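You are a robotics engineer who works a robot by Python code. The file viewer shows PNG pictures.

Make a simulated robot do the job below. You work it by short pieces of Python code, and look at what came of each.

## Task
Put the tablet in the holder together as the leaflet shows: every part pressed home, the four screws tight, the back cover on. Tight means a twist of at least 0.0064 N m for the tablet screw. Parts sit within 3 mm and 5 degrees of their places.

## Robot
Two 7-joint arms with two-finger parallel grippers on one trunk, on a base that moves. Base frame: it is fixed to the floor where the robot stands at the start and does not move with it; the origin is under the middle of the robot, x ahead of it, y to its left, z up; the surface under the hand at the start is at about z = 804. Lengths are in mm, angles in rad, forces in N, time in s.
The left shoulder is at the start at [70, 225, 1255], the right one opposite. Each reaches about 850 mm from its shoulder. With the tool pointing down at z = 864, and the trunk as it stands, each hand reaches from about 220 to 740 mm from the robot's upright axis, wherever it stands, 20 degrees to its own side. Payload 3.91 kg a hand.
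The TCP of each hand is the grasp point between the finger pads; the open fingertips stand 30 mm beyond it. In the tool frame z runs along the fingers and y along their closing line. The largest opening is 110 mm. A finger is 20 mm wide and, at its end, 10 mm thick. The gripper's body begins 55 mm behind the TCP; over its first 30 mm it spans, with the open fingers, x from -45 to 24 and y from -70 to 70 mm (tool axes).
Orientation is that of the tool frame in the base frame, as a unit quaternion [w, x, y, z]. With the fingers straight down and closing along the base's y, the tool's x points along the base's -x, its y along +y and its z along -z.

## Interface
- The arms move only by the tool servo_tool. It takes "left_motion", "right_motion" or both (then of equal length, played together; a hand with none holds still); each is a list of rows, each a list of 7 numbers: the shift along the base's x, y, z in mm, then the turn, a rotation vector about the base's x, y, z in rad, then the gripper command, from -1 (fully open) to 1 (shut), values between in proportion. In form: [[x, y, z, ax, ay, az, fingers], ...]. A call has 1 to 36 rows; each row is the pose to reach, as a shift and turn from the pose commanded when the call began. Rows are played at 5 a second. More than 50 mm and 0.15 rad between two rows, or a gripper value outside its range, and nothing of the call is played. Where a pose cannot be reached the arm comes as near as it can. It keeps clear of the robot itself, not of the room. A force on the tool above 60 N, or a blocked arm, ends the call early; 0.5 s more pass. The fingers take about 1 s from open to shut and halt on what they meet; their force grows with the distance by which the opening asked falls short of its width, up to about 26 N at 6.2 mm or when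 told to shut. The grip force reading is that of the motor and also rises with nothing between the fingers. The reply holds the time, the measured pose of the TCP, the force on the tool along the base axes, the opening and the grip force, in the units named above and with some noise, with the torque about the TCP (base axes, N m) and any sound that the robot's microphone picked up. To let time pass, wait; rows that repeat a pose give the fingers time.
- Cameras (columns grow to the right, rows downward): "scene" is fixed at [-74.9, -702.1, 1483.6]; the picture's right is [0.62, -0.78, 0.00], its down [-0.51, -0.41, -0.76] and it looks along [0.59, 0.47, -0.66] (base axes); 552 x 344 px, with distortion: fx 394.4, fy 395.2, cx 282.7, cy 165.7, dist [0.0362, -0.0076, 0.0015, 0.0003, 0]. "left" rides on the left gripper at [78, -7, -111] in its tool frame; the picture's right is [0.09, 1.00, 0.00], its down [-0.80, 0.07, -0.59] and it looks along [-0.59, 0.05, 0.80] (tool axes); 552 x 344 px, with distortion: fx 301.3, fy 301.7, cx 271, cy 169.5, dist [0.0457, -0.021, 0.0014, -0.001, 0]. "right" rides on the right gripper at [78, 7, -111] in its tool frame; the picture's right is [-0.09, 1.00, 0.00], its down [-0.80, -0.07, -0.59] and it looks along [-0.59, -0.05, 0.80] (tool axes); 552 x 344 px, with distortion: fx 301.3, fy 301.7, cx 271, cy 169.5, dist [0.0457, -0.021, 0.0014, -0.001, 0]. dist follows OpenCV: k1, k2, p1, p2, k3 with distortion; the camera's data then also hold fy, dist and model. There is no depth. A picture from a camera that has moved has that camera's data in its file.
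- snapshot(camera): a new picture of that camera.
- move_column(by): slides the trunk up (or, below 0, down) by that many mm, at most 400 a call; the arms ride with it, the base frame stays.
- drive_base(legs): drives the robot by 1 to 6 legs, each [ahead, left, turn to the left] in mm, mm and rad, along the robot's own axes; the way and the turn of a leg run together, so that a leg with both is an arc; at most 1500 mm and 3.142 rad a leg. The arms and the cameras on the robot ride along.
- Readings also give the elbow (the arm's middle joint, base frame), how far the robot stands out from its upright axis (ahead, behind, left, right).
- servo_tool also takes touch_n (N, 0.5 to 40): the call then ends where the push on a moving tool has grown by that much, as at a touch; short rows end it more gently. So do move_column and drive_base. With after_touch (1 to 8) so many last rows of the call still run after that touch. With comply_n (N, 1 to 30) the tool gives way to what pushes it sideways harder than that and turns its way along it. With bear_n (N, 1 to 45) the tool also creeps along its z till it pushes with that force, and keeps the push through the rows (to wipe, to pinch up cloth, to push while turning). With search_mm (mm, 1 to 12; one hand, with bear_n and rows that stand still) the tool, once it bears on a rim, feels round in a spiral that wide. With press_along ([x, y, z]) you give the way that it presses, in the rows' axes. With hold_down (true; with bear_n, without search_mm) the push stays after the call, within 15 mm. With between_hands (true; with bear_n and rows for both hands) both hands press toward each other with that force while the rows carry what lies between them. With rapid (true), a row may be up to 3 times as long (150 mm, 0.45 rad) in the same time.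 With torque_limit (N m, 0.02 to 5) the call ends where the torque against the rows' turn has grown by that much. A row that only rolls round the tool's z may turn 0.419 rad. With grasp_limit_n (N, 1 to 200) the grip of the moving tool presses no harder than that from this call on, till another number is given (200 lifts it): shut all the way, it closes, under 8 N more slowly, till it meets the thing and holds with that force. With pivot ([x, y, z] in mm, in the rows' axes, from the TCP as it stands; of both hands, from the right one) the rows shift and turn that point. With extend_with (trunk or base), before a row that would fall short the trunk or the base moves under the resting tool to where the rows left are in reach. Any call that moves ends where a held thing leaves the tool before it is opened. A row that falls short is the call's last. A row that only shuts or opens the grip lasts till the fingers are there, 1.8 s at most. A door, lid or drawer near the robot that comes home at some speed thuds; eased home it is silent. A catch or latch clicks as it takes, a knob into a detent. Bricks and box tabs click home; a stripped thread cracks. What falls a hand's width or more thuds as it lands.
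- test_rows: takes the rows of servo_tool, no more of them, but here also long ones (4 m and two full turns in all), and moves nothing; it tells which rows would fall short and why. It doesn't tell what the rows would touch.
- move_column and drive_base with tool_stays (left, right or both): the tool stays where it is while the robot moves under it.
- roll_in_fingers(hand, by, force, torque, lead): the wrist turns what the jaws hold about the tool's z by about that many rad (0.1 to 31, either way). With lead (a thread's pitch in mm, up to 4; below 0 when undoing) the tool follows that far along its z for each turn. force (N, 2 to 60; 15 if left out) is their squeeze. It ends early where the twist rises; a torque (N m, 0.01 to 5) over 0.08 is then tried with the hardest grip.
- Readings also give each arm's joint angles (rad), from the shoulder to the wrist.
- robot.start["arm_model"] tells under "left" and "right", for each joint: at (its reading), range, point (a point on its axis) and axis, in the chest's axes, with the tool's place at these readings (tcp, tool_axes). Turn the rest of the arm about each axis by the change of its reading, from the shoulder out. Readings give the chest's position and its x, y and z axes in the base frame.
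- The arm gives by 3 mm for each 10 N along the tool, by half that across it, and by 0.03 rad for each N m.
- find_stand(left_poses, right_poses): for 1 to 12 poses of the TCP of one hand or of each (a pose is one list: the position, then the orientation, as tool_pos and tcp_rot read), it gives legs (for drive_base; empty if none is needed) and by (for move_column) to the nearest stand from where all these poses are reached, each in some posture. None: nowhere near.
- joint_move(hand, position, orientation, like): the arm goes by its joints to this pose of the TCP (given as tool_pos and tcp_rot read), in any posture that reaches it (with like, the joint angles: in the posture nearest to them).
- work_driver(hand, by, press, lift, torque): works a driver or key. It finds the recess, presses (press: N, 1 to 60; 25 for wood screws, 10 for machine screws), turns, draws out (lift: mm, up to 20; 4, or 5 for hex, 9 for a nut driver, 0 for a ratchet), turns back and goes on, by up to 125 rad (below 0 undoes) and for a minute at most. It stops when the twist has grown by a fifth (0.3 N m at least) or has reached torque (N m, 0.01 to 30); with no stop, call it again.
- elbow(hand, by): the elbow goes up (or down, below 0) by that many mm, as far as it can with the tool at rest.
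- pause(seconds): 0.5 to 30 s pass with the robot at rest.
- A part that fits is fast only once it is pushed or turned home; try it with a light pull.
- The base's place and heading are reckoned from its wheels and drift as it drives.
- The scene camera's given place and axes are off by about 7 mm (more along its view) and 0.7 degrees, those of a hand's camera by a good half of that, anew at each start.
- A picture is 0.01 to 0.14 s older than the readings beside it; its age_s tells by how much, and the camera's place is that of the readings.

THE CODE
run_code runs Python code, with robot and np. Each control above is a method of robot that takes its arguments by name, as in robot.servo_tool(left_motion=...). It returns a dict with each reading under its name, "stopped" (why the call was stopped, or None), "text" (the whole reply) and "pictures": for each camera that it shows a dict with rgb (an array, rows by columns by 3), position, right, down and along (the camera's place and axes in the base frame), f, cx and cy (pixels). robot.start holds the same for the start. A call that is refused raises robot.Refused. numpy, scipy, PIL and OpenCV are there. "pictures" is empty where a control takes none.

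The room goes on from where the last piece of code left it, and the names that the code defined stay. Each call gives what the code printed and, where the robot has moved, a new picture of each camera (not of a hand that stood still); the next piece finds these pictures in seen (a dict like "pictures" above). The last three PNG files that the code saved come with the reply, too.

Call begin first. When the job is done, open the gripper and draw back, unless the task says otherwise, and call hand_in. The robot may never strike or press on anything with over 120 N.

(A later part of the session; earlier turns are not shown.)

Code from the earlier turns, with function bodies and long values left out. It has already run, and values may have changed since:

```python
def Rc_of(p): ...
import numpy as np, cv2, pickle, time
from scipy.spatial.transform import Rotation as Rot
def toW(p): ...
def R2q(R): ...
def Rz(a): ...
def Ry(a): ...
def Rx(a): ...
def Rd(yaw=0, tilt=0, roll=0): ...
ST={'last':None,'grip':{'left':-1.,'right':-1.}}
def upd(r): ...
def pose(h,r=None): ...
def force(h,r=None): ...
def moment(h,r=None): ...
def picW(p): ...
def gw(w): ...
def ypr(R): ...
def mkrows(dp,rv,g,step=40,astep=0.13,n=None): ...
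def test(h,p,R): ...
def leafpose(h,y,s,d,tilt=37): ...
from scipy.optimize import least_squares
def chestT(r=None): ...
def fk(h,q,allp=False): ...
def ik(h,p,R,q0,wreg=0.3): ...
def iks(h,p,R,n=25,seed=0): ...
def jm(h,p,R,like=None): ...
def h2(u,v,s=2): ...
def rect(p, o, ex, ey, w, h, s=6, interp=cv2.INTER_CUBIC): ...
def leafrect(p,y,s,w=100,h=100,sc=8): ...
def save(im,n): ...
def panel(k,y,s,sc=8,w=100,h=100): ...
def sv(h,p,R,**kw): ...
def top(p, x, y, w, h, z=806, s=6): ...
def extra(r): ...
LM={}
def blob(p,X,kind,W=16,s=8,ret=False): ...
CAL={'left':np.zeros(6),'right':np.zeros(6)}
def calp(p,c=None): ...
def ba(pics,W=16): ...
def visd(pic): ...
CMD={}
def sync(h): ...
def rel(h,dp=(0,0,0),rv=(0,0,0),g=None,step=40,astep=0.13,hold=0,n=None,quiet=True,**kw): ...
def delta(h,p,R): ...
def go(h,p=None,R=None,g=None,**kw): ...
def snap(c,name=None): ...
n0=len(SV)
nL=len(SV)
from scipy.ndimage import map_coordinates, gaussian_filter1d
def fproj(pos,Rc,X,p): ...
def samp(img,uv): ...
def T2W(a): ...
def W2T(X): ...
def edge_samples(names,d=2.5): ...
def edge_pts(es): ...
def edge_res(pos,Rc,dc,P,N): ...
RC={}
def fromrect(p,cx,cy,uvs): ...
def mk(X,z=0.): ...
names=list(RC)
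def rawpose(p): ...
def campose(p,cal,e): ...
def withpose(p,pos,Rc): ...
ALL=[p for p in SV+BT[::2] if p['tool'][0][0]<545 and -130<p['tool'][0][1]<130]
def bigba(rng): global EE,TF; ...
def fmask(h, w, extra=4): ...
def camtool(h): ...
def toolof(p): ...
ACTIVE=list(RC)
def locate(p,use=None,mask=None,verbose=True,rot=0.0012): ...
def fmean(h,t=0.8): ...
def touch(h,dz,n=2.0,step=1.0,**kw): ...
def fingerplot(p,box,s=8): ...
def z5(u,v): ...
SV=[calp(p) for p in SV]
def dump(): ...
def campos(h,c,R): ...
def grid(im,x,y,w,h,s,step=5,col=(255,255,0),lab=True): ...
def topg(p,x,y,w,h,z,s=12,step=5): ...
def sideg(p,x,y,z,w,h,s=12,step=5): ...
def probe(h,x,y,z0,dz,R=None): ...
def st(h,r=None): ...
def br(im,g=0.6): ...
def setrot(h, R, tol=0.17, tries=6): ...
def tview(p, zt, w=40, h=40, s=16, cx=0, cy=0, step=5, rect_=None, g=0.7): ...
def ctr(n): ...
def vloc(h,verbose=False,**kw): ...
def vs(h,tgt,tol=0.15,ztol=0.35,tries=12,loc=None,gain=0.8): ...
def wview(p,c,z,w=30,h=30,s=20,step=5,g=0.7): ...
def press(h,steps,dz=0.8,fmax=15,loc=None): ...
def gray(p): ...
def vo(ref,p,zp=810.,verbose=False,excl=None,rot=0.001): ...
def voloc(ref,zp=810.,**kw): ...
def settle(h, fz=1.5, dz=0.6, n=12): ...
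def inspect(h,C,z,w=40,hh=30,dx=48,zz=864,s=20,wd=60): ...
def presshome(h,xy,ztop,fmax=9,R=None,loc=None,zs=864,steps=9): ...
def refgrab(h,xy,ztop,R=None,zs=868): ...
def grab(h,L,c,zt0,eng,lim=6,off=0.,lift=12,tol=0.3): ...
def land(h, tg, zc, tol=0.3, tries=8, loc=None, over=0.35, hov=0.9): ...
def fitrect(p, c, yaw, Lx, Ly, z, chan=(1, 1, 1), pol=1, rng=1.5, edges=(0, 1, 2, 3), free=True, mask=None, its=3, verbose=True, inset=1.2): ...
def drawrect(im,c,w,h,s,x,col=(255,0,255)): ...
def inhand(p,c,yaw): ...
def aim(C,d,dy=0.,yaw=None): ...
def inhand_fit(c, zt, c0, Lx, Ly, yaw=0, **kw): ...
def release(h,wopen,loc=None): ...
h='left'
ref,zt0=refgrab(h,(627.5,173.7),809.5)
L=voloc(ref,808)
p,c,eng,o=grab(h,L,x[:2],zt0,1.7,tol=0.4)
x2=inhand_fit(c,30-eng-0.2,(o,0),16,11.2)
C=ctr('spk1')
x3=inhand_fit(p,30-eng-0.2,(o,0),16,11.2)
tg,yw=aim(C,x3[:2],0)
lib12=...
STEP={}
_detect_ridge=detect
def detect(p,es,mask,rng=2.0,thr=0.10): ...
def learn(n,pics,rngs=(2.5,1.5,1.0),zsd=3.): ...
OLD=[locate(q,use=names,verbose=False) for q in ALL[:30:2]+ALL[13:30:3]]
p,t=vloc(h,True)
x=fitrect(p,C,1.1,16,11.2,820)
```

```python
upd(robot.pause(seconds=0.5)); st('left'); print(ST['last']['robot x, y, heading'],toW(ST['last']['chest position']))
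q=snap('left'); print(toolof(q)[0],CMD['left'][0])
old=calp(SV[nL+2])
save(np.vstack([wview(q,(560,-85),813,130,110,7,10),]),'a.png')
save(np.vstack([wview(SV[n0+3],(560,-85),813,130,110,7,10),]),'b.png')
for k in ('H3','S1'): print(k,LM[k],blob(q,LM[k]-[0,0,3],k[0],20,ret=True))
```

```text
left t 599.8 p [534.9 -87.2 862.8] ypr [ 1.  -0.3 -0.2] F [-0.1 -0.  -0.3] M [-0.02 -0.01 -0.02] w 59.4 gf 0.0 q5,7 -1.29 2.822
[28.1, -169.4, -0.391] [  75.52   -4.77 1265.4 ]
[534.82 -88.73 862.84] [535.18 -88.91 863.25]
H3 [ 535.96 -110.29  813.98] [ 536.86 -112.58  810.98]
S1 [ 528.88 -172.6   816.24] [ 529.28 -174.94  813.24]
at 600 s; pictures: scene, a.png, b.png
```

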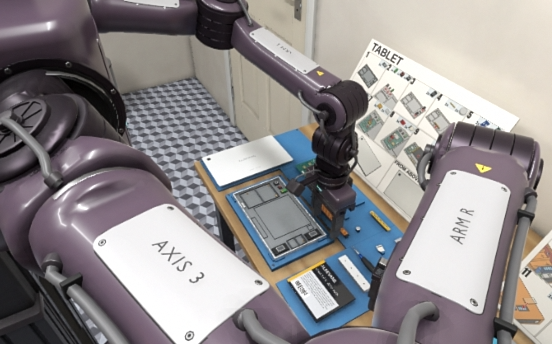

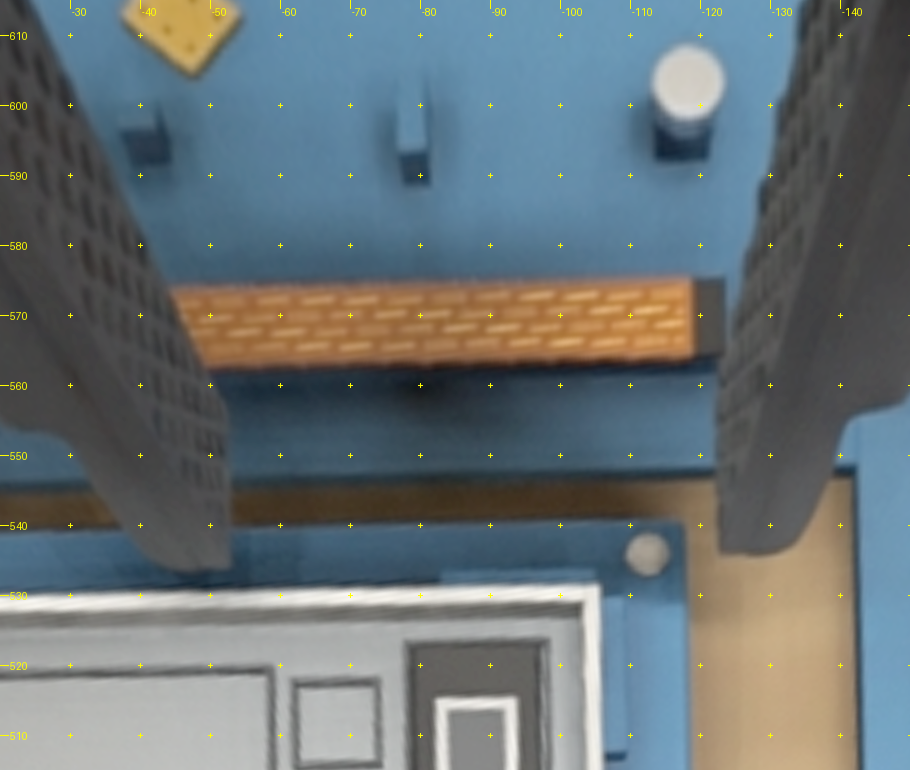

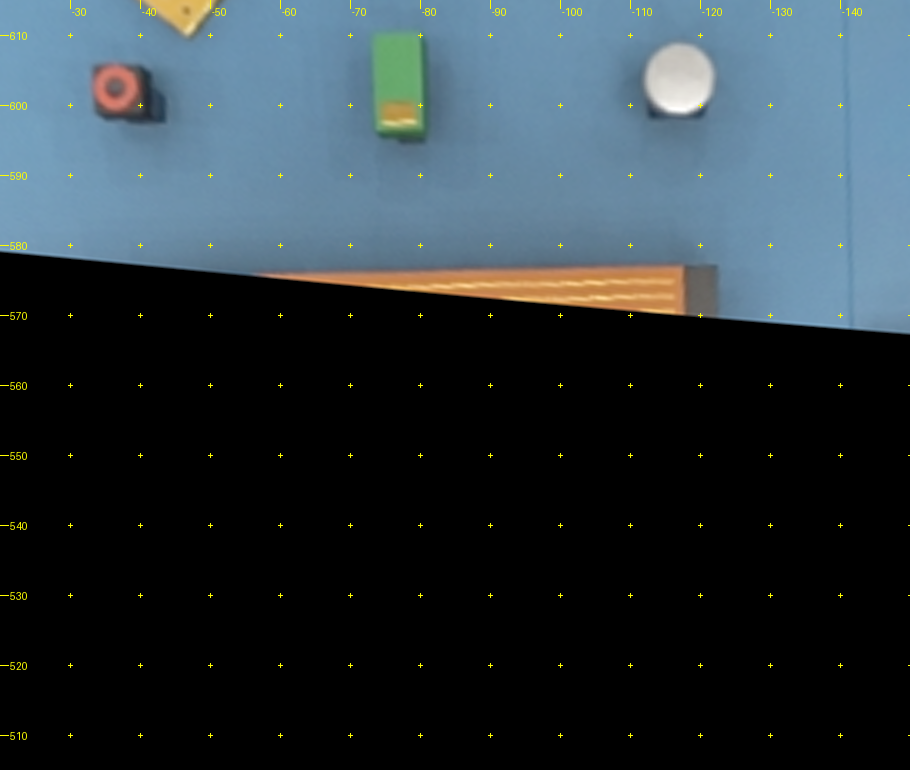

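```python
lib13=r'''
def locate(p,use=None,mask=None,verbose=True,rot=0.0012):
    es=edge_samples(use or ACTIVE); P,N=edge_pts(es)
    m=fmask(p['cam'],p['w']) if mask is None else mask; cal=CAL[p['cam']]
    t0=toolof(withpose(p,*campose(p,cal,np.zeros(6))))[0]; d1=p['tool'][0]-t0
    inits=[d1/2]
    if 'cmd' in p and np.linalg.norm(p['cmd'][0]-t0-d1/2)>1.2: inits.append(p['cmd'][0]-t0)
    best=None
    for k,d in enumerate(inits):
        e=np.r_[d,0,0,0]; e0=np.r_[d1/2,0,0,0]
        for rng in (2.5,1.5,1.0):
            idx,dc=detect(withpose(p,*campose(p,cal,e)),es,m,rng)
            if len(idx)<10: break
            def f(e):
                pos,Rc=campose(p,cal,e); r=edge_res(pos,Rc,dc,P[idx],N[idx])/(0.12 if rng<2 else 0.4)
                return np.r_[np.sign(r)*np.sqrt(2*np.log1p(r*r/2))*0.6,(e-e0)/[.8,.8,.8,rot,rot,rot]]
            s=least_squares(f,e,x_scale=[1,1,1,.005,.005,.005]); e=s.x
        else:
            r=np.abs(edge_res(*campose(p,cal,e),dc,P[idx],N[idx])); good=r<0.2
            sc=min((good&(N[idx,0]>0)).sum(),60)+min((good&(N[idx,1]>0)).sum(),60)
            if best is None or sc>best[0]: best=(sc,e,(good&(N[idx,0]>0)).sum(),(good&(N[idx,1]>0)).sum(),np.median(r))
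    if best is None: print('locate: too few'); return p
    e=best[1]; q=withpose(p,*campose(p,cal,e)); q['e']=e
    if verbose or min(best[2:4])<8: print('  locate nx,ny',best[2],best[3],'med',best[4].round(3),'e',e[:3],np.degrees(e[3:]),'tcp',toolof(q)[0],'vs cmd',toolof(q)[0]-p['cmd'][0] if 'cmd' in p else '')
    return q
'''
exec(lib13)
p,t=vloc(h,True); CMD[h][0]=t.copy(); x=fitrect(p,C,1.1,16,11.2,820); print(x[:2]-C[:2])
ACTIVE.remove('spk1')
presshome(h,(505.5,-85),820)
```

```text
locate nx,ny 58 35 med 0.041 e [0.62 2.84 0.08] [ 0.   -0.   -0.04] tcp [535.44 -85.89 862.93] vs cmd [ 0.26  3.02 -0.32]
  rect [505.38 -85.76   0.87  16.05  11.09] n [ 7  7 11 11] med 0.036
[-0.29  0.05]
  vs 3 tcp [505.05 -85.42 851.5 ] err [-0.45 -0.42 -0.3 ] ypr [ 1.02  0.14 -0.17]
   press 0 F [ 0.2 -0.7 -0.1] tcp [505.82 -85.15 850.53] cmd z 850.6
   >> heard: snap
   press 1 F [ 0.8 -0.4  1.7] tcp [505.76 -85.28 850.35] cmd z 849.7
   press 2 F [ 1.1 -0.3  4.2] tcp [505.76 -85.23 850.32] cmd z 848.8
   press 3 F [ 0.7 -0.9  6.6] tcp [505.66 -85.19 850.45] cmd z 847.9
   press 4 F [ 0.6 -0.7  9.3] tcp [505.67 -85.18 850.43] cmd z 847.0
at 609 s; pictures: scene, left
```

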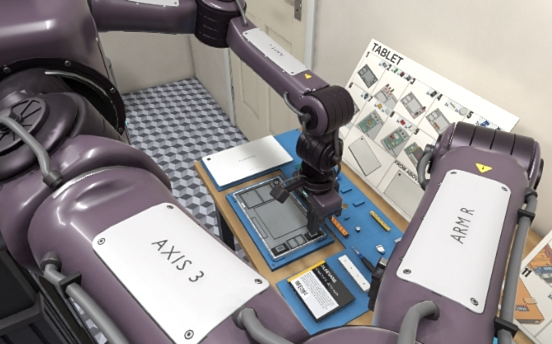

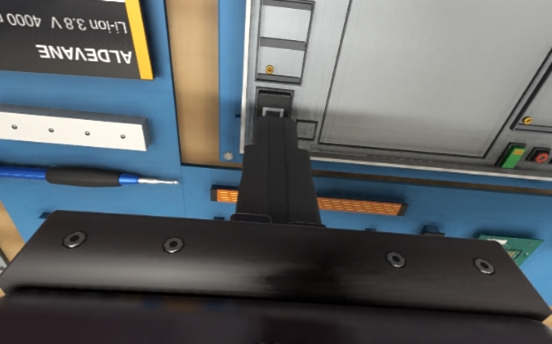

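```python
go('left',(480,50,930)); go('left',(500,330,980),Rd(-30),g=-1)
h='right'; go(h,(480,-150,930),Rd(1.1)); go(h,(480,-40,885),hold=2); setrot(h,Rd(1.1)); vs(h,(480,-40,880),0.5,0.4)
save(wview(SV[n0+4],(656,-120),813,90,30,14),'b.png')
ref,zt0=refgrab(h,(656.5,-120),813.5)
rel(h,(0,0,5),step=2); rel(h,g=gw(74),hold=3)
L=voloc(ref); p,t=L(h,True)
x=fitrect(p,(656.5,-120),1.1,8,62,[zt0-30-2,zt0-30,zt0-30,zt0-30],chan=(1,0.5,-1.5),rng=3)
save(drawrect(wview(p,x[:2],zt0-30,90,30,14),x[:2],90,30,14,x),'a.png')
```

```text
rot err [-0.19 -0.19  0.04] tries 5
  vs 1 tcp [479.79 -40.16 880.04] err [-0.21 -0.16  0.04] ypr [ 1.13 -0.12  0.06]
  settle 5 F [0.2 0.4 1.7] read [ 657.07 -119.65  842.5 ]
ref [ 657.48 -119.9   843.84] cmd [ 656.5 -120.   842.4]
  vo n 42 med px 0.1 e [ 0.09  0.75 -1.03] [-0.02 -0.02  0.13] tcp [ 656.67 -119.69  848.03]
  rect [ 659.26 -121.2     0.98    8.02   61.72] n [25 25  4  4] med 0.049
at 634 s; pictures: scene, right, left, b.png, a.png
```

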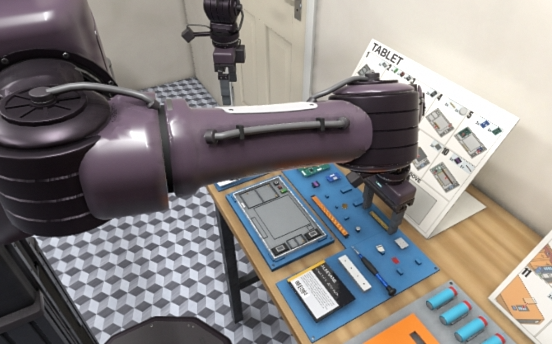

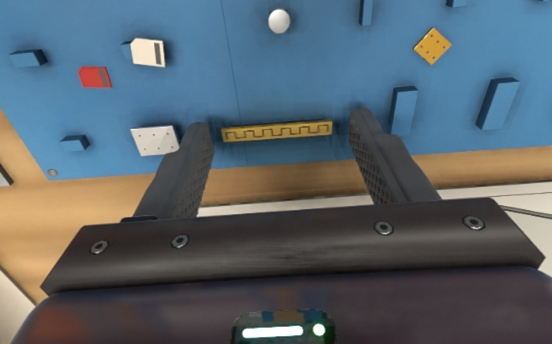

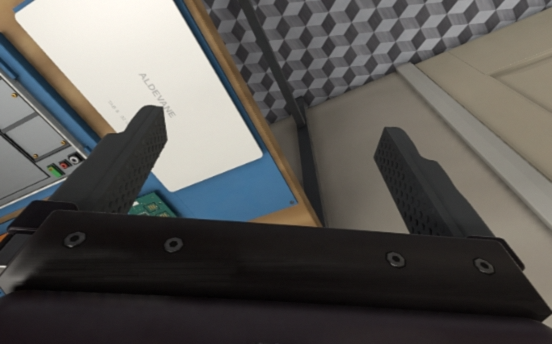

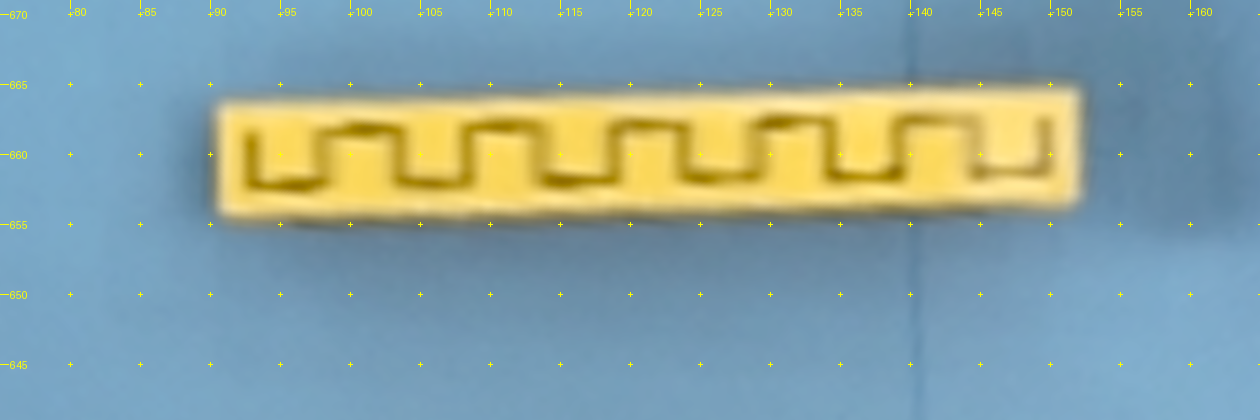

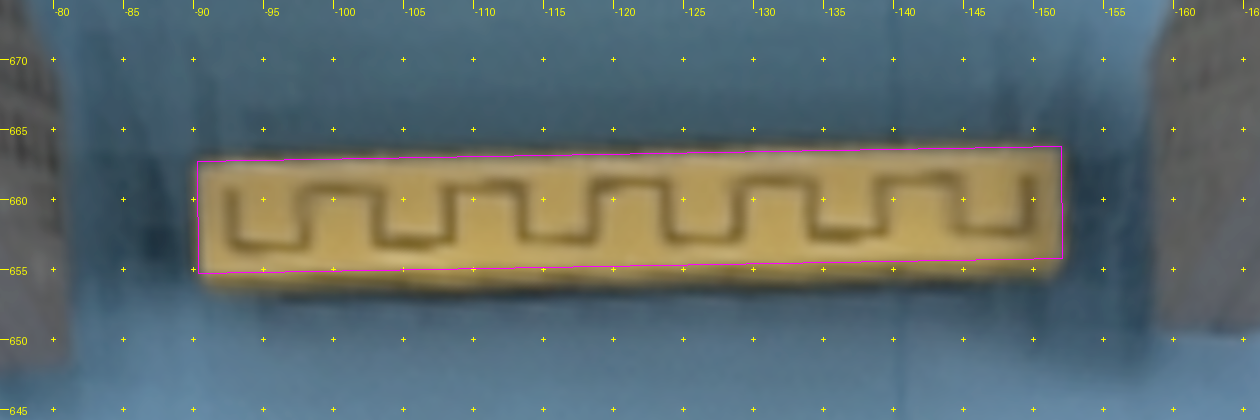

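```python
p,c,eng,o=grab(h,L,x[:2],zt0,1.5,off=-3,tol=0.45)
kw=dict(chan=(1,0.5,-1.5),edges=(0,1),free=False)
zz=[32-eng,30-eng,30-eng,30-eng]
x1=inhand_fit(p,zz,(o,0),8.02,62,**kw); x2=inhand_fit(c,zz,(o,0),8.02,62,**kw)
save(np.vstack([tview(q,30-eng,76,24,14) for q in (p,c)]),'a.png')
```

```text
vs 1 tcp [ 662.65 -120.87  842.32] err [ 0.39  0.27 -0.03] ypr [ 1.51 -0.13 -0.1 ]
right t 637.3 p [ 661.1 -122.   841.7] ypr [ 1.4 -0.1 -0. ] F [-1.1  0.6  0.6] M [ 0.01  0.02 -0.02] w 61.8 gf 6.2 q5,7 -1.096 2.354
  vo n 36 med px 0.12 e [-0.23  1.02 -0.06] [-0.08 -0.02  0.12] tcp [ 662.51 -121.71  842.44]
engagement 1.3976511286273308 offset ahead -3.23581085891565
  rect [-3.3  -0.   -0.28  8.02 62.  ] n [23 23  0  0] med 0.096
  rect [-3.38 -0.   -0.19  8.02 62.  ] n [23 23  0  0] med 0.058
at 638 s; pictures: scene, right, a.png
```

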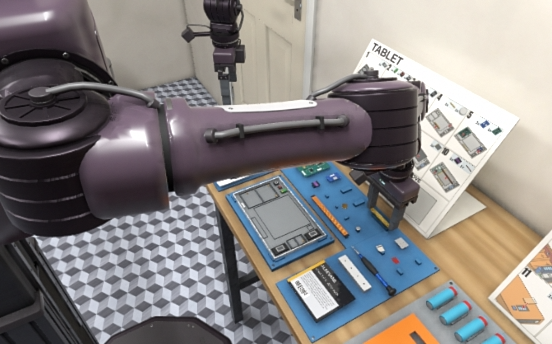

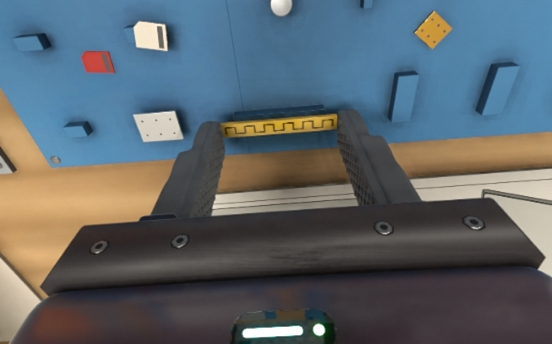

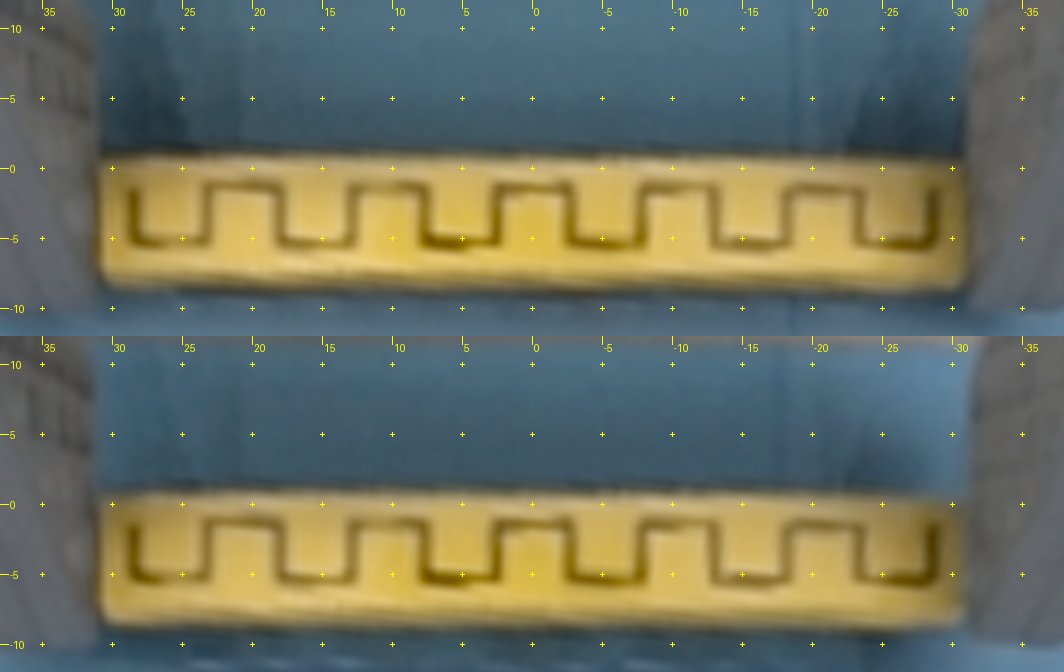

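```python
def setrot(h,R,tol=(0.3,0.3,0.15),tries=10):
    for i in range(tries):
        p=snap(h); e=Rot.from_matrix(R@toolof(p)[1].T).as_rotvec()
        if (np.degrees(np.abs(e))<tol).all(): break
        rel(h,(0,0,0),(0.35 if i or np.linalg.norm(e)<0.01 else 0.9)*e,hold=1); CMD[h][1]=R.copy()
    else:
        p=snap(h); e=Rot.from_matrix(R@toolof(p)[1].T).as_rotvec()
    print('  rot err',np.degrees(e),'tries',i); return e
C=ctr('ant'); tg,yw=aim(C,(-3.35,0),-0.2); print(tg,yw)
go(h,(660,-120,868)); go(h,(tg[0],tg[1],866),step=25); setrot(h,Rd(yw)); p=vs(h,(tg[0],tg[1],854),0.5,0.6)
x3=inhand_fit(p,zz,(o,0),8.02,62,**kw)
p,t,F=land(h,tg,847.3); print(ypr(toolof(p)[1]))
save(wview(p,C,815.8,80,30,14),'b.png')
if np.abs(t[:2]-tg).max()<0.35:
    release(h,66)
    im=inspect(h,C,817.3,80,30,dx=30,s=14,wd=90); p,t=vloc(h); x=fitrect(p,C,1.1,8,62,817.3,chan=(1,0.5,-1.5)); print(x[:2]-C[:2]); save(im,'a.png')
```

```text
[415.95 -13.78] 1.3009824753030563
   >> right hand out of reach, approached as far as the arm can: row 11 (row 11: joint 5, 7 at its end (1 is at the shoulder); short by 9.0 mm and 0.0 rad)
Traceback (most recent call last):
  File "code60", line 11, in <module>
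    go(h,(660,-120,868)); go(h,(tg[0],tg[1],866),step=25); setrot(h,Rd(yw)); p=vs(h,(tg[0],tg[1],854),0.5,0.6)
                          ~~^^^^^^^^^^^^^^^^^^^^^^^^^^^^^
RuntimeError: out of reach
at 641 s; pictures: scene, right
```

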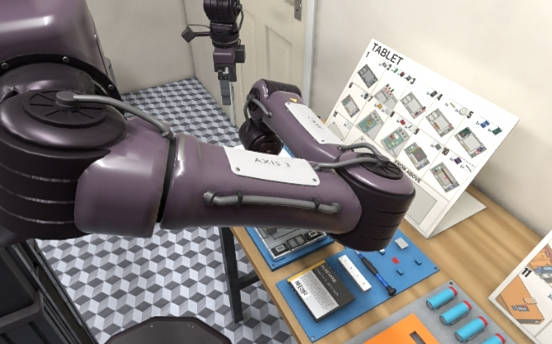

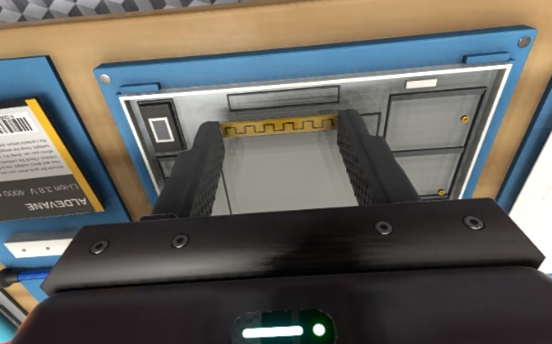

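```python
st(h); print(ST['last']['right_joint angles'],toW(ST['last']['right_elbow']),ST['last']['trunk travel left (down, up)'])
test(h,(tg[0],tg[1],847),Rd(yw))
for dz in (0,60,120,-60):
    out=iks(h,np.array([tg[0],tg[1],847-dz]),Rd(yw),16)
    print(dz,[(round(m,2),q.round(2).tolist()) for m,q in out if q[6]>1.5][:3])
```

```text
right t 641.5 p [422.1 -17.1 865.5] ypr [ 1.3 -0.   0. ] F [ 0.2 -0.1 -0.3] M [-0.01 -0.    0.01] w 61.8 gf 6.5 q5,7 -1.463 3.021
[1.204, 0.325, -1.642, 1.806, -1.463, -0.382, 3.021] [ 411.37 -304.09 1161.4 ] [-762.0, 178.0]
every row is in reach
0 []
60 []
120 [(np.float64(0.26), [0.17, 0.13, -0.68, 1.43, -1.21, -1.34, 1.84])]
-60 []
at 641 s; pictures: scene
```

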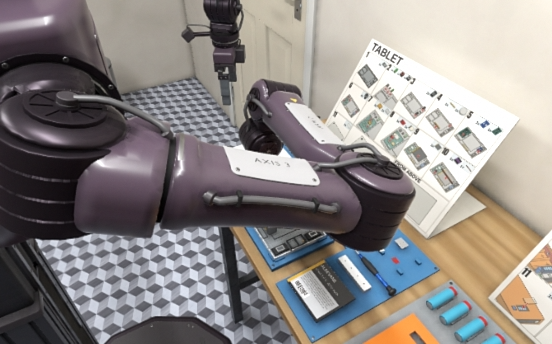

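```python
def column(by):
    r=upd(robot.move_column(by=by)); extra(r)
    for k in ('left','right'): CMD[k][0]=CMD[k][0]+[0,0,by]
column(50); st(h); st('left')
go(h,(425,-17,870)); go(h,(tg[0],tg[1],860),step=25); setrot(h,Rd(yw)); p=vs(h,(tg[0],tg[1],854),0.5,0.6); st(h)
x3=inhand_fit(p,zz,(o,0),8.02,62,**kw)
p,t,F=land(h,tg,847.3); print(ypr(toolof(p)[1]))
save(wview(p,C,815.8,80,30,14),'b.png')
if np.abs(t[:2]-tg).max()<0.35:
    release(h,66)
    im=inspect(h,C,817.3,80,30,dx=30,s=14,wd=90); p,t=vloc(h); x=fitrect(p,C,1.1,8,62,817.3,chan=(1,0.5,-1.5)); print(x[:2]-C[:2]); save(im,'a.png')
```

```text
right t 642.7 p [422.6 -16.5 913.7] ypr [ 1.4 -0.1 -0. ] F [-0.6 -1.  -0.2] M [ 0.    0.   -0.01] w 61.8 gf 6.0 q5,7 -1.468 3.023
left t 642.7 p [ 501.   330.2 1028.8] ypr [-30.1   0.1  -0.4] F [ 0.4 -0.1  0.2] M [-0.04  0.01  0.03] w 110.3 gf 0.0 q5,7 -1.337 1.775
  rot err [ 0.03 -0.17 -0.12] tries 0
  vs 2 tcp [416.21 -13.9  853.41] err [ 0.27 -0.12 -0.59] ypr [ 1.45 -0.12  0.05]
right t 645.9 p [415.7 -14.7 852.2] ypr [ 1.4 -0.1 -0. ] F [-0.5  0.6  1. ] M [ 0.03 -0.02 -0.04] w 61.8 gf 6.3 q5,7 -1.292 2.922
  rect [-3.48  0.   -0.24  8.02 62.  ] n [23 23  0  0] med 0.066
  vs 4 tcp [415.85 -13.6  848.64] err [-0.1   0.19  0.44] ypr [ 1.38 -0.17 -0.08]
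  vs 11 tcp [415.72 -13.58 848.4 ] err [-0.22  0.21  0.2 ] ypr [ 1.39 -0.12 -0.01]
  vs 5 tcp [416.05 -13.72 847.95] err [ 0.1   0.07 -0.25] ypr [ 1.38 -0.17 -0.01]
  vs 1 tcp [415.87 -13.66 848.57] err [-0.08  0.13  0.37] ypr [ 1.48 -0.18  0.01]
  vs 5 tcp [415.87 -13.66 848.42] err [-0.08  0.13  0.22] ypr [ 1.41 -0.18  0.03]
  vs 9 tcp [415.84 -13.65 848.49] err [-0.1   0.14  0.29] ypr [ 1.45 -0.12  0.03]
  vs 11 tcp [415.76 -13.56 848.16] err [-0.19  0.23 -0.04] ypr [ 1.37 -0.09 -0.02]
  vs 4 tcp [415.78 -13.96 848.43] err [-0.17 -0.17  0.23] ypr [ 1.41 -0.19  0.09]
  land 7 tcp [416.46 -14.03 847.12] err [ 0.51 -0.25] F [ 0.05 -0.43  1.51]
[ 1.39 -0.12  0.02]
at 683 s; pictures: scene, right, left, b.png
```

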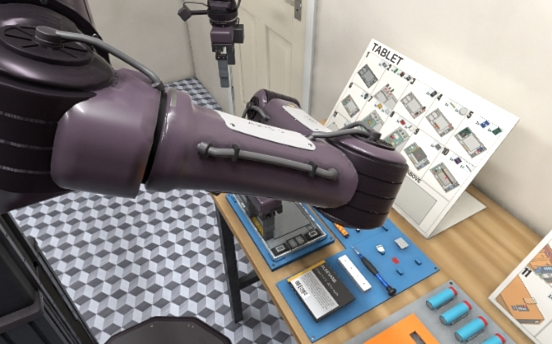

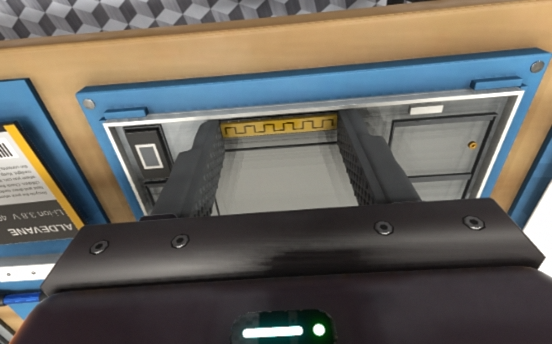

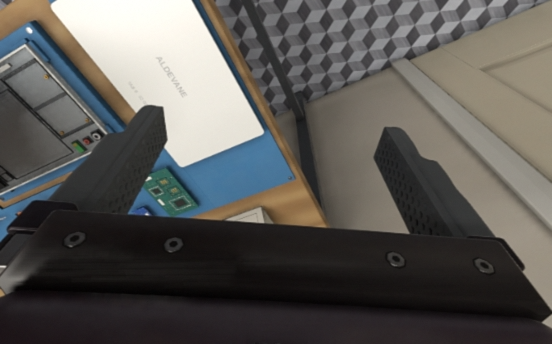

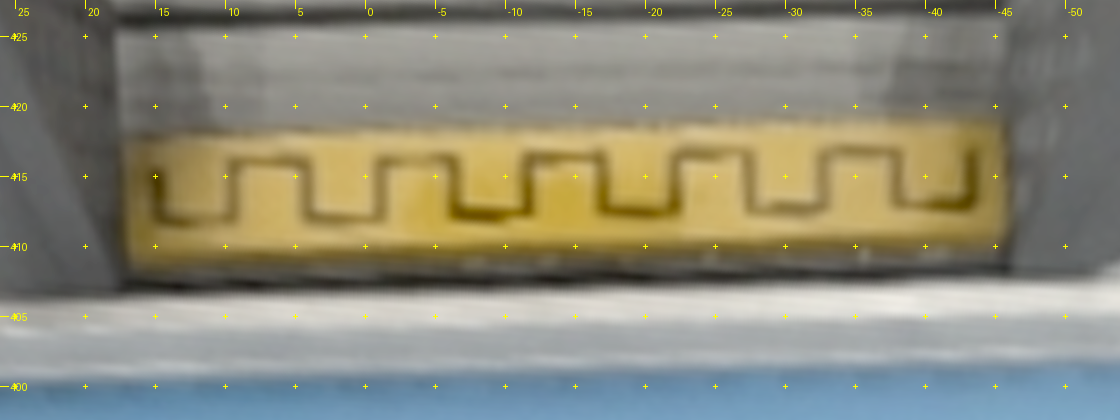

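```python
release(h,66)
im=inspect(h,C,817.3,80,30,dx=35,s=14,wd=90); p,t=vloc(h); x=fitrect(p,C,1.1,8,62,817.3,chan=(1,0.5,-1.5)); print(x[:2]-C[:2]); save(im,'a.png')
```

```text
locate nx,ny 36 90 med 0.045 e [-0.71  0.91  0.53] [-0.08 -0.02  0.03] tcp [447.51 -13.3  863.47] vs cmd [-0.08 -0.25 -0.53]
  rect [412.53 -13.8    1.14   8.08  61.88] n [25 25  4  4] med 0.026
[-0.07  0.06]
at 687 s; pictures: scene, right, a.png
```

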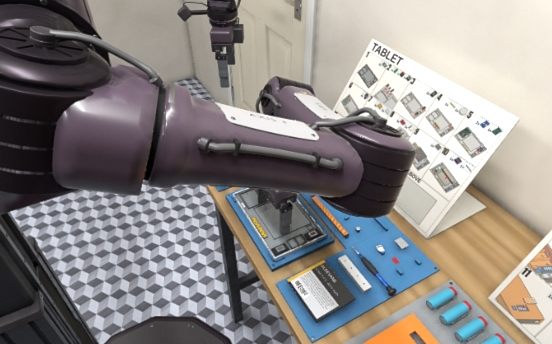

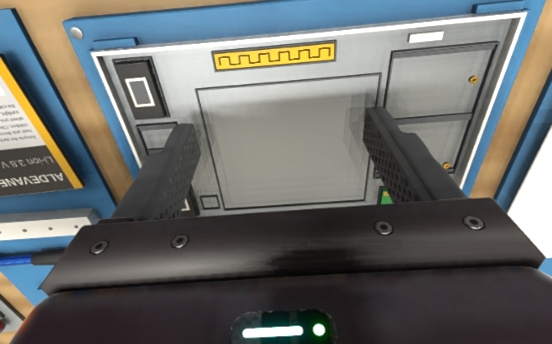

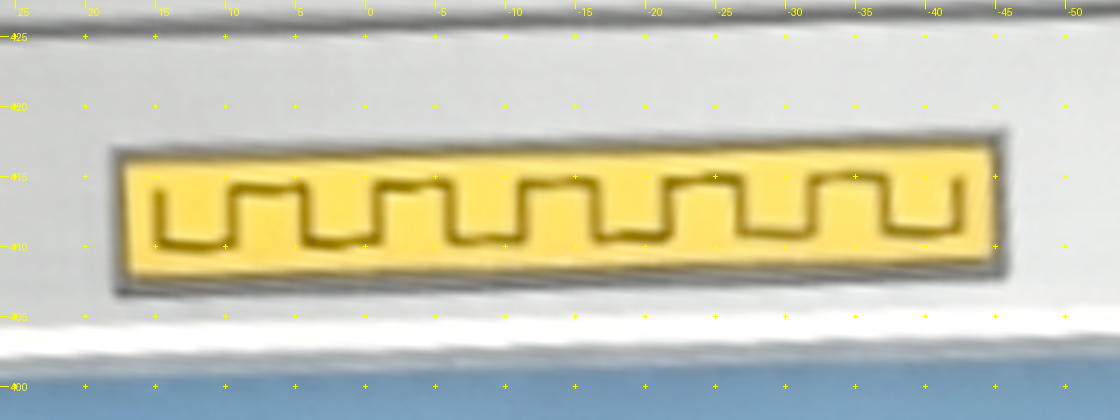

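```python
ACTIVE.remove('ant')
presshome(h,(416,-13.9),817.4)
ref,zt0=refgrab(h,(602.5,-116),814.8)
rel(h,(0,0,5),step=2); rel(h,g=gw(20),hold=3)
L=voloc(ref); p,t=L(h,True)
save(wview(p,(602.5,-116),zt0-30,30,30),'a.png')
```

```text
vs 1 tcp [415.56 -14.25 849.02] err [-0.44 -0.35 -0.18] ypr [ 1.51 -0.12  0.07]
   press 0 F [ 0.3 -0.2  0.3] tcp [415.98 -14.89 848.38] cmd z 848.12
   >> heard: snap
   press 1 F [-0.4 -0.8  1.9] tcp [416.03 -14.34 847.77] cmd z 847.22
   press 2 F [-0.7 -1.2  4.2] tcp [416.19 -14.44 847.83] cmd z 846.32
   press 3 F [-1.  -0.7  6.9] tcp [416.22 -14.43 847.77] cmd z 845.42
   press 4 F [-1.3 -1.4  9.4] tcp [416.24 -14.41 847.73] cmd z 844.52
  settle 4 F [-0.3 -0.7  2.2] read [ 602.08 -115.49  844.1 ]
ref [ 603.04 -116.91  844.99] cmd [ 602.5 -116.   844.3]
  vo n 42 med px 0.07 e [-0.4 -0.6  0.8] [ 0.01 -0.01 -0.05] tcp [ 602.53 -117.41  849.51]
at 708 s; pictures: scene, right, a.png
```

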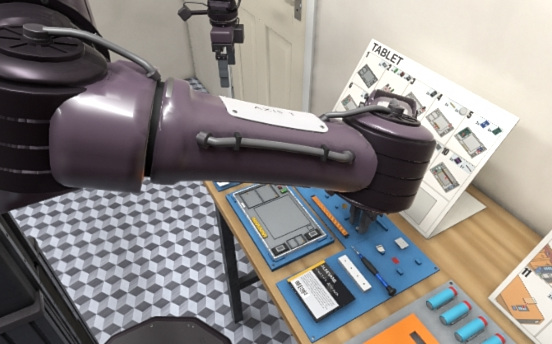

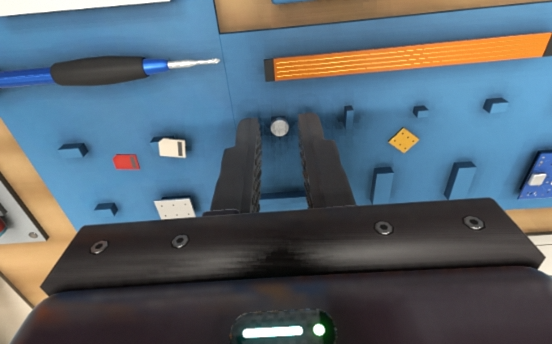

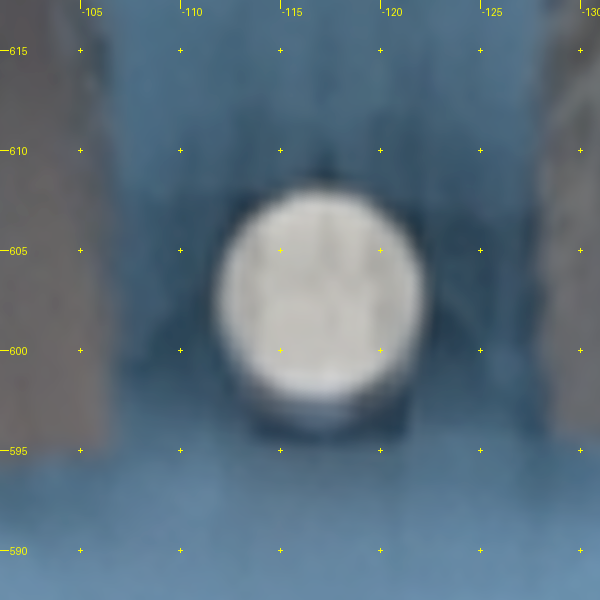

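```python
p,c,eng,o=grab(h,L,(602.8,-117.0),zt0,1.7,tol=0.45)
C=ctr('vib'); tg,yw=aim(C,(o,0),0)
go(h,(602,-117,868)); go(h,(tg[0],tg[1],866),step=25); p2=vs(h,(tg[0],tg[1],854),0.5,0.6)
save(np.hstack([tview(q,30-eng,20,24,22,step=2) for q in (p,c,p2)]),'a.png')
```

```text
vs 2 tcp [ 603.1  -117.39  843.23] err [ 0.3  -0.39 -0.06] ypr [ 1.41 -0.34  0.24]
right t 711.2 p [ 603.3 -116.   845. ] ypr [ 1.4 -0.   0.2] F [-0.9  1.1  3.5] M [0.02 0.01 0.01] w 0.0 gf 0.4 q5,7 -1.166 2.318
  vo n 43 med px 0.04 e [ 1.05 -1.31  1.31] [ 0.04 -0.02 -0.11] tcp [ 602.81 -116.89  844.96]
engagement 0.02945494988887276 offset ahead -0.01128686109504663
  vs 2 tcp [510.84 -65.93 854.35] err [-0.4  -0.16  0.35] ypr [ 1.47 -0.    0.15]
at 716 s; pictures: scene, right, a.png
```

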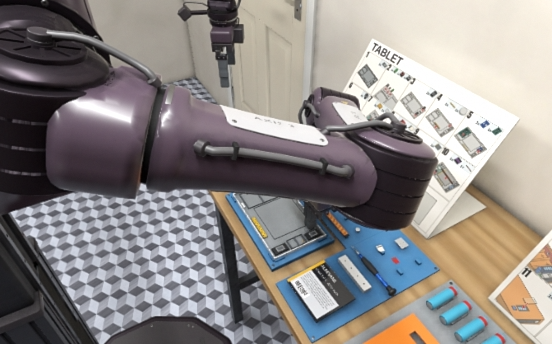

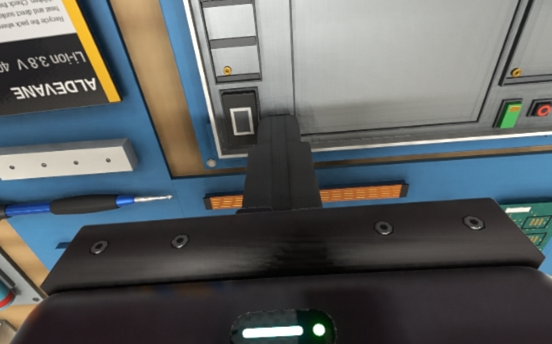

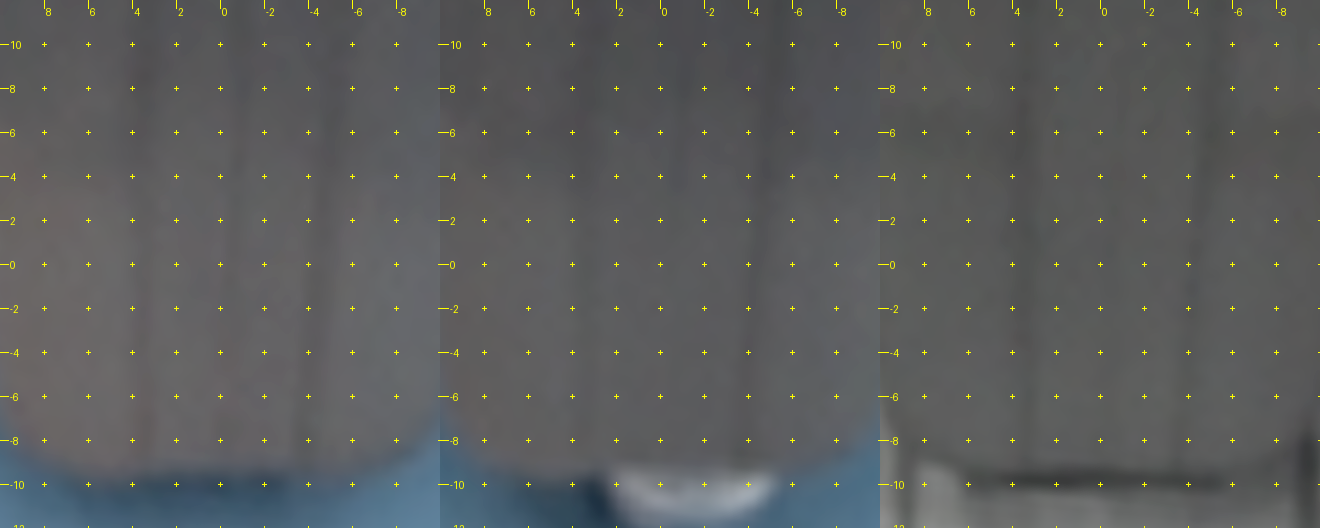

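```python
def grab(h,L,c,zt0,eng,lim=6,off=0.,lift=12,tol=0.4,wmin=3,ztol=0.25):
    R=CMD[h][1]; ahead=-R[:,0]*[1,1,0]
    vs(h,np.array([c[0],c[1],zt0-eng])-ahead*off,tol,ztol,loc=L)
    rel(h,g=1,hold=2,grasp_limit_n=lim); st(h); p,t=L(h,True); eng=zt0-t[2]; o=(np.array([c[0],c[1],0])-t)@ahead
    print('engagement',eng,'offset ahead',o); CMD[h][0]=t.copy()
    if ST['last'][h+'_grip_width']<wmin: raise RuntimeError('missed')
    rel(h,(0,0,lift),step=4,hold=1)
    if ST['last'][h+'_grip_width']<wmin: raise RuntimeError('lost')
    return p,snap(h),eng,o
rel(h,(0,0,14)); go(h,(602.8,-117,868),g=gw(22)); go(h,(602.8,-117,852),hold=2); p,t=L(h,True); CMD[h][0]=t.copy()
save(wview(p,(602.5,-116),zt0-30,30,30),'a.png')
```

```text
vo n 42 med px 0.07 e [ 0.59 -0.86  1.13] [-0.03  0.    0.01] tcp [ 603.46 -118.68  850.83]
at 719 s; pictures: scene, right, a.png
```

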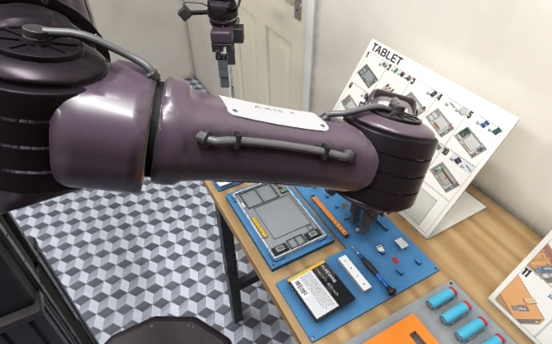

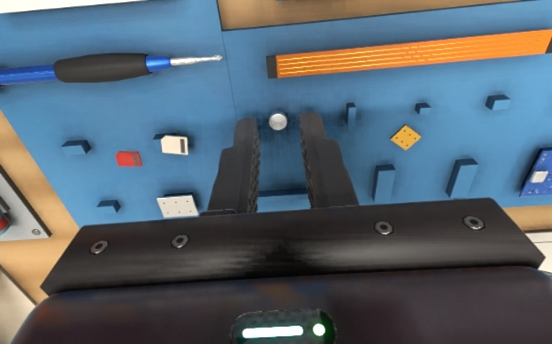

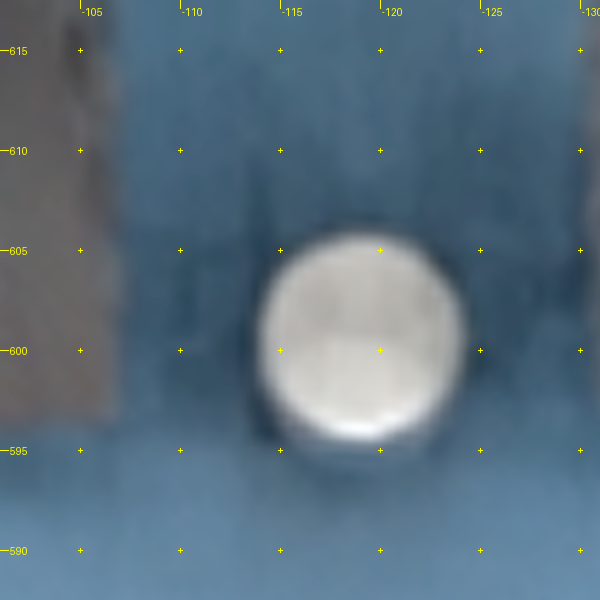

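```python
go(h,(600.7,-119,849),g=gw(16),hold=2)
p,c,eng,o=grab(h,L,(600.7,-119.0),zt0,2.7,lim=5)
tg,yw=aim(C,(o,0),0)
go(h,(602,-117,868)); go(h,(tg[0],tg[1],866),step=25); p2=vs(h,(tg[0],tg[1],854),0.5,0.6); st(h)
save(np.hstack([tview(q,30-eng,20,24,22,step=2) for q in (p,c,p2)]),'a.png')
```

```text
vs 6 tcp [ 600.82 -119.08  842.07] err [ 0.12 -0.08 -0.22] ypr [ 1.36 -0.21  0.01]
right t 726.2 p [ 600.  -119.1  841.4] ypr [ 1.3 -0.2 -0. ] F [0.  0.  0.5] M [-0.01 -0.04 -0.04] w 9.2 gf 5.6 q5,7 -1.164 2.32
  vo n 43 med px 0.09 e [ 0.55 -0.29  0.29] [ 0.01 -0.01  0.01] tcp [ 600.94 -119.52  842.33]
engagement 2.6572533830648126 offset ahead -0.2305609618012325
  vs 3 tcp [511.27 -65.75 853.57] err [-0.18  0.02 -0.43] ypr [ 1.51 -0.36 -0.01]
right t 730.9 p [510.2 -66.3 852.9] ypr [ 1.3 -0.2 -0. ] F [-0.4  0.2 -0.7] M [0.03 0.01 0.02] w 9.2 gf 5.5 q5,7 -1.236 2.618
at 731 s; pictures: scene, right, a.png
```

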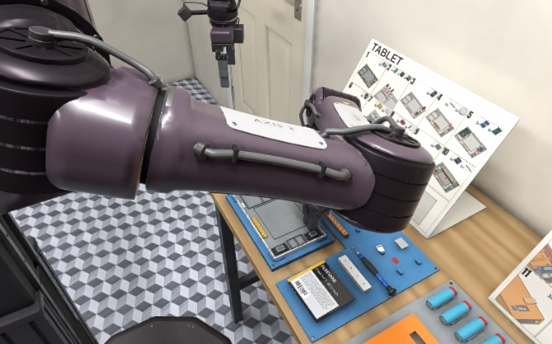

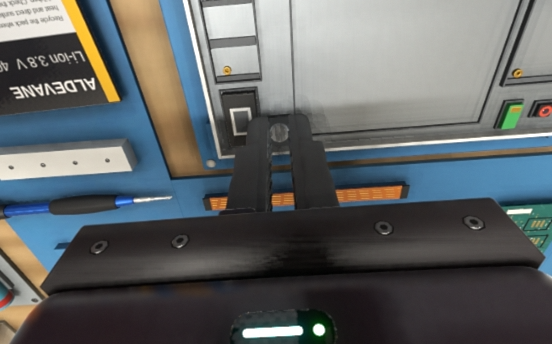

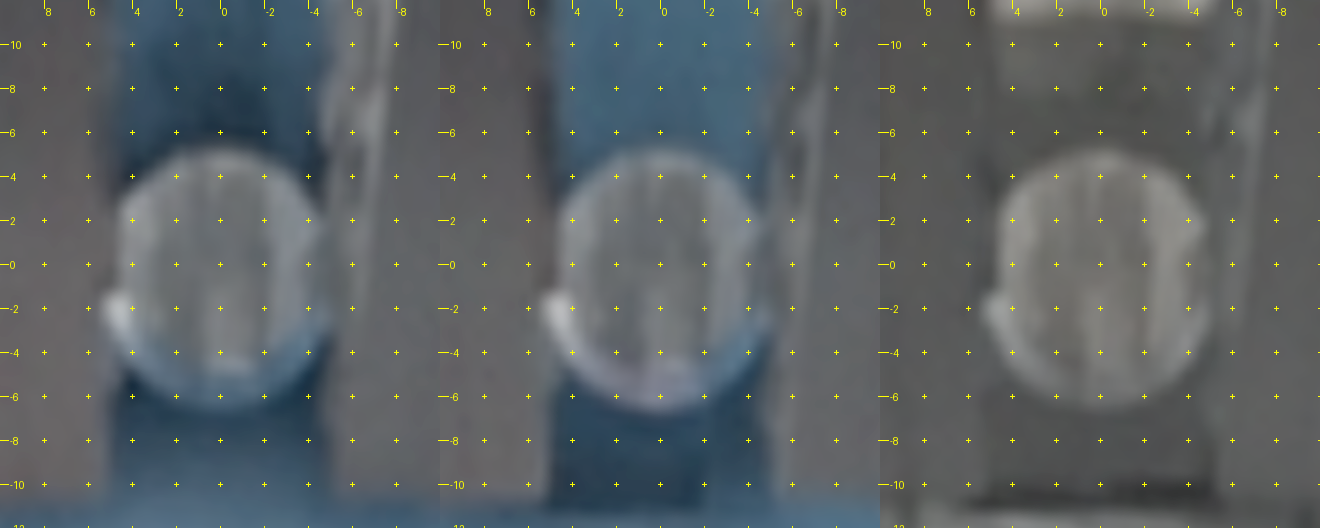

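```python
tg,yw=aim(C,(0.05,0),0)
p,t,F=land(h,tg,850.2,tol=0.33,tries=12)
if np.abs(t[:2]-tg).max()<0.36:
    release(h,13.5)
    save(inspect(h,C,818.7,dx=32),'a.png')
```

```text
vs 4 tcp [511.26 -65.73 850.96] err [ 0.09  0.04 -0.14] ypr [ 1.49 -0.35  0.02]
  vs 2 tcp [511.19 -65.62 851.3 ] err [0.01 0.15 0.2 ] ypr [ 1.48 -0.37 -0.03]
  vs 4 tcp [511.14 -65.71 851.24] err [-0.03  0.06  0.14] ypr [ 1.48 -0.36 -0.06]
  vs 2 tcp [511.11 -65.69 851.54] err [-0.06  0.08  0.44] ypr [ 1.52 -0.32  0.03]
  land 4 tcp [511.43 -65.8  850.24] err [ 0.25 -0.02] F [ 0.22 -0.99  2.24]
  locate nx,ny 59 28 med 0.038 e [0.5  0.48 1.16] [-0.01 -0.01  0.01] tcp [544.66 -65.72 863.16] vs cmd [ 1.44 -0.69 -0.84]
at 747 s; pictures: scene, right, a.png
```

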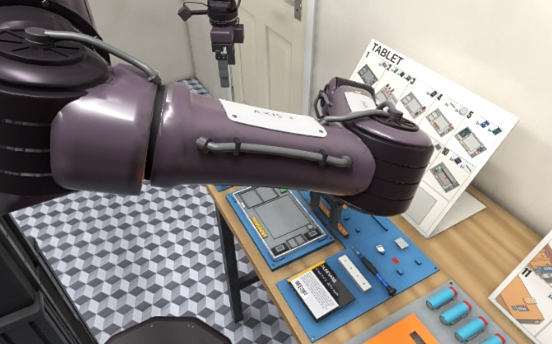

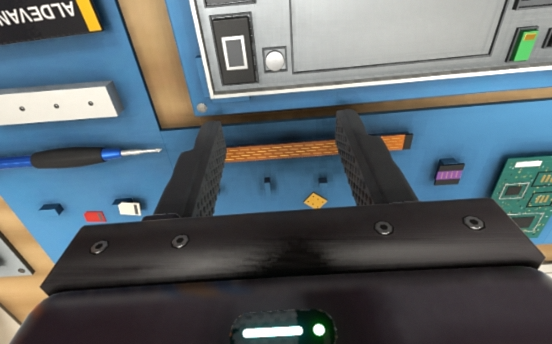

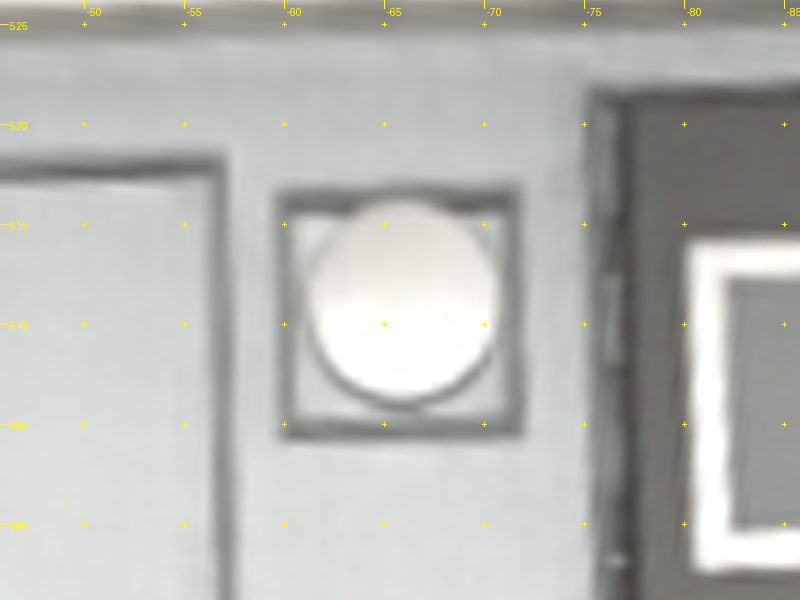

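```python
ACTIVE.remove('vib')
presshome(h,(511.2,-63.5),818.8)
# outer ends of the board pockets, from the earlier pictures
for n in ('blue','main'):
    v=RC[n]; RC[n+'o']=np.array([v[0]-.2,v[1]+.2,v[2]-.4,v[3]+.4,1.5]); STEP[n+'o']=((.33,.33,.33),-1,'sil',15); learn(n+'o',OLD)
RC['bato']=RC['bat']+[-.4,.4,-.4,.4,.5]; STEP['bato']=STEP['maino']; learn('bato',OLD); print(RC['bat'])
save(np.hstack([wview(SV[n0+7],(654,45),812,36,50,16),wview(SV[nL+17],(654,45),812,36,50,16)]),'b.png')
```

```text
vs 4 tcp [511.61 -63.11 850.47] err [ 0.41  0.39 -0.13] ypr [ 1.35 -0.2   0.05]
   press 0 F [-0.6  0.6 -0.2] tcp [511.47 -63.95 849.88] cmd z 849.57
   press 1 F [ 0.1 -0.1  0.3] tcp [511.95 -63.48 848.53] cmd z 848.67
   press 2 F [0.3 0.2 0. ] tcp [511.79 -63.4  848.57] cmd z 847.77
   >> heard: snap
   press 3 F [-0.3 -0.9  3.6] tcp [511.74 -63.3  848.4 ] cmd z 846.87
   press 4 F [-0.2 -1.   4. ] tcp [511.76 -63.29 848.38] cmd z 845.97
   press 5 F [-0.8 -1.5  7.2] tcp [511.75 -63.27 848.33] cmd z 845.07
   press 6 F [-0.9 -1.9  9.3] tcp [511.78 -63.3  848.19] cmd z 844.17
blueo [-19.08  19.28 -99.73 -75.35   1.37] size 38.36185885765123 24.379573761770985 n [ 96  68 133  37] med 0.067
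maino [-49.04  33.21  45.57  97.84   1.4 ] size 82.25318243020064 52.268589940309326 n [ 88  93 134 185] med 0.078
bato [-38.18  54.31 -60.11  42.29   0.34] size 92.4945819668828 102.40025545699933 n [226 241 211 158] med 0.045
[-37.58  53.73 -59.54  41.76   0.02]
at 758 s; pictures: scene, right, b.png
```

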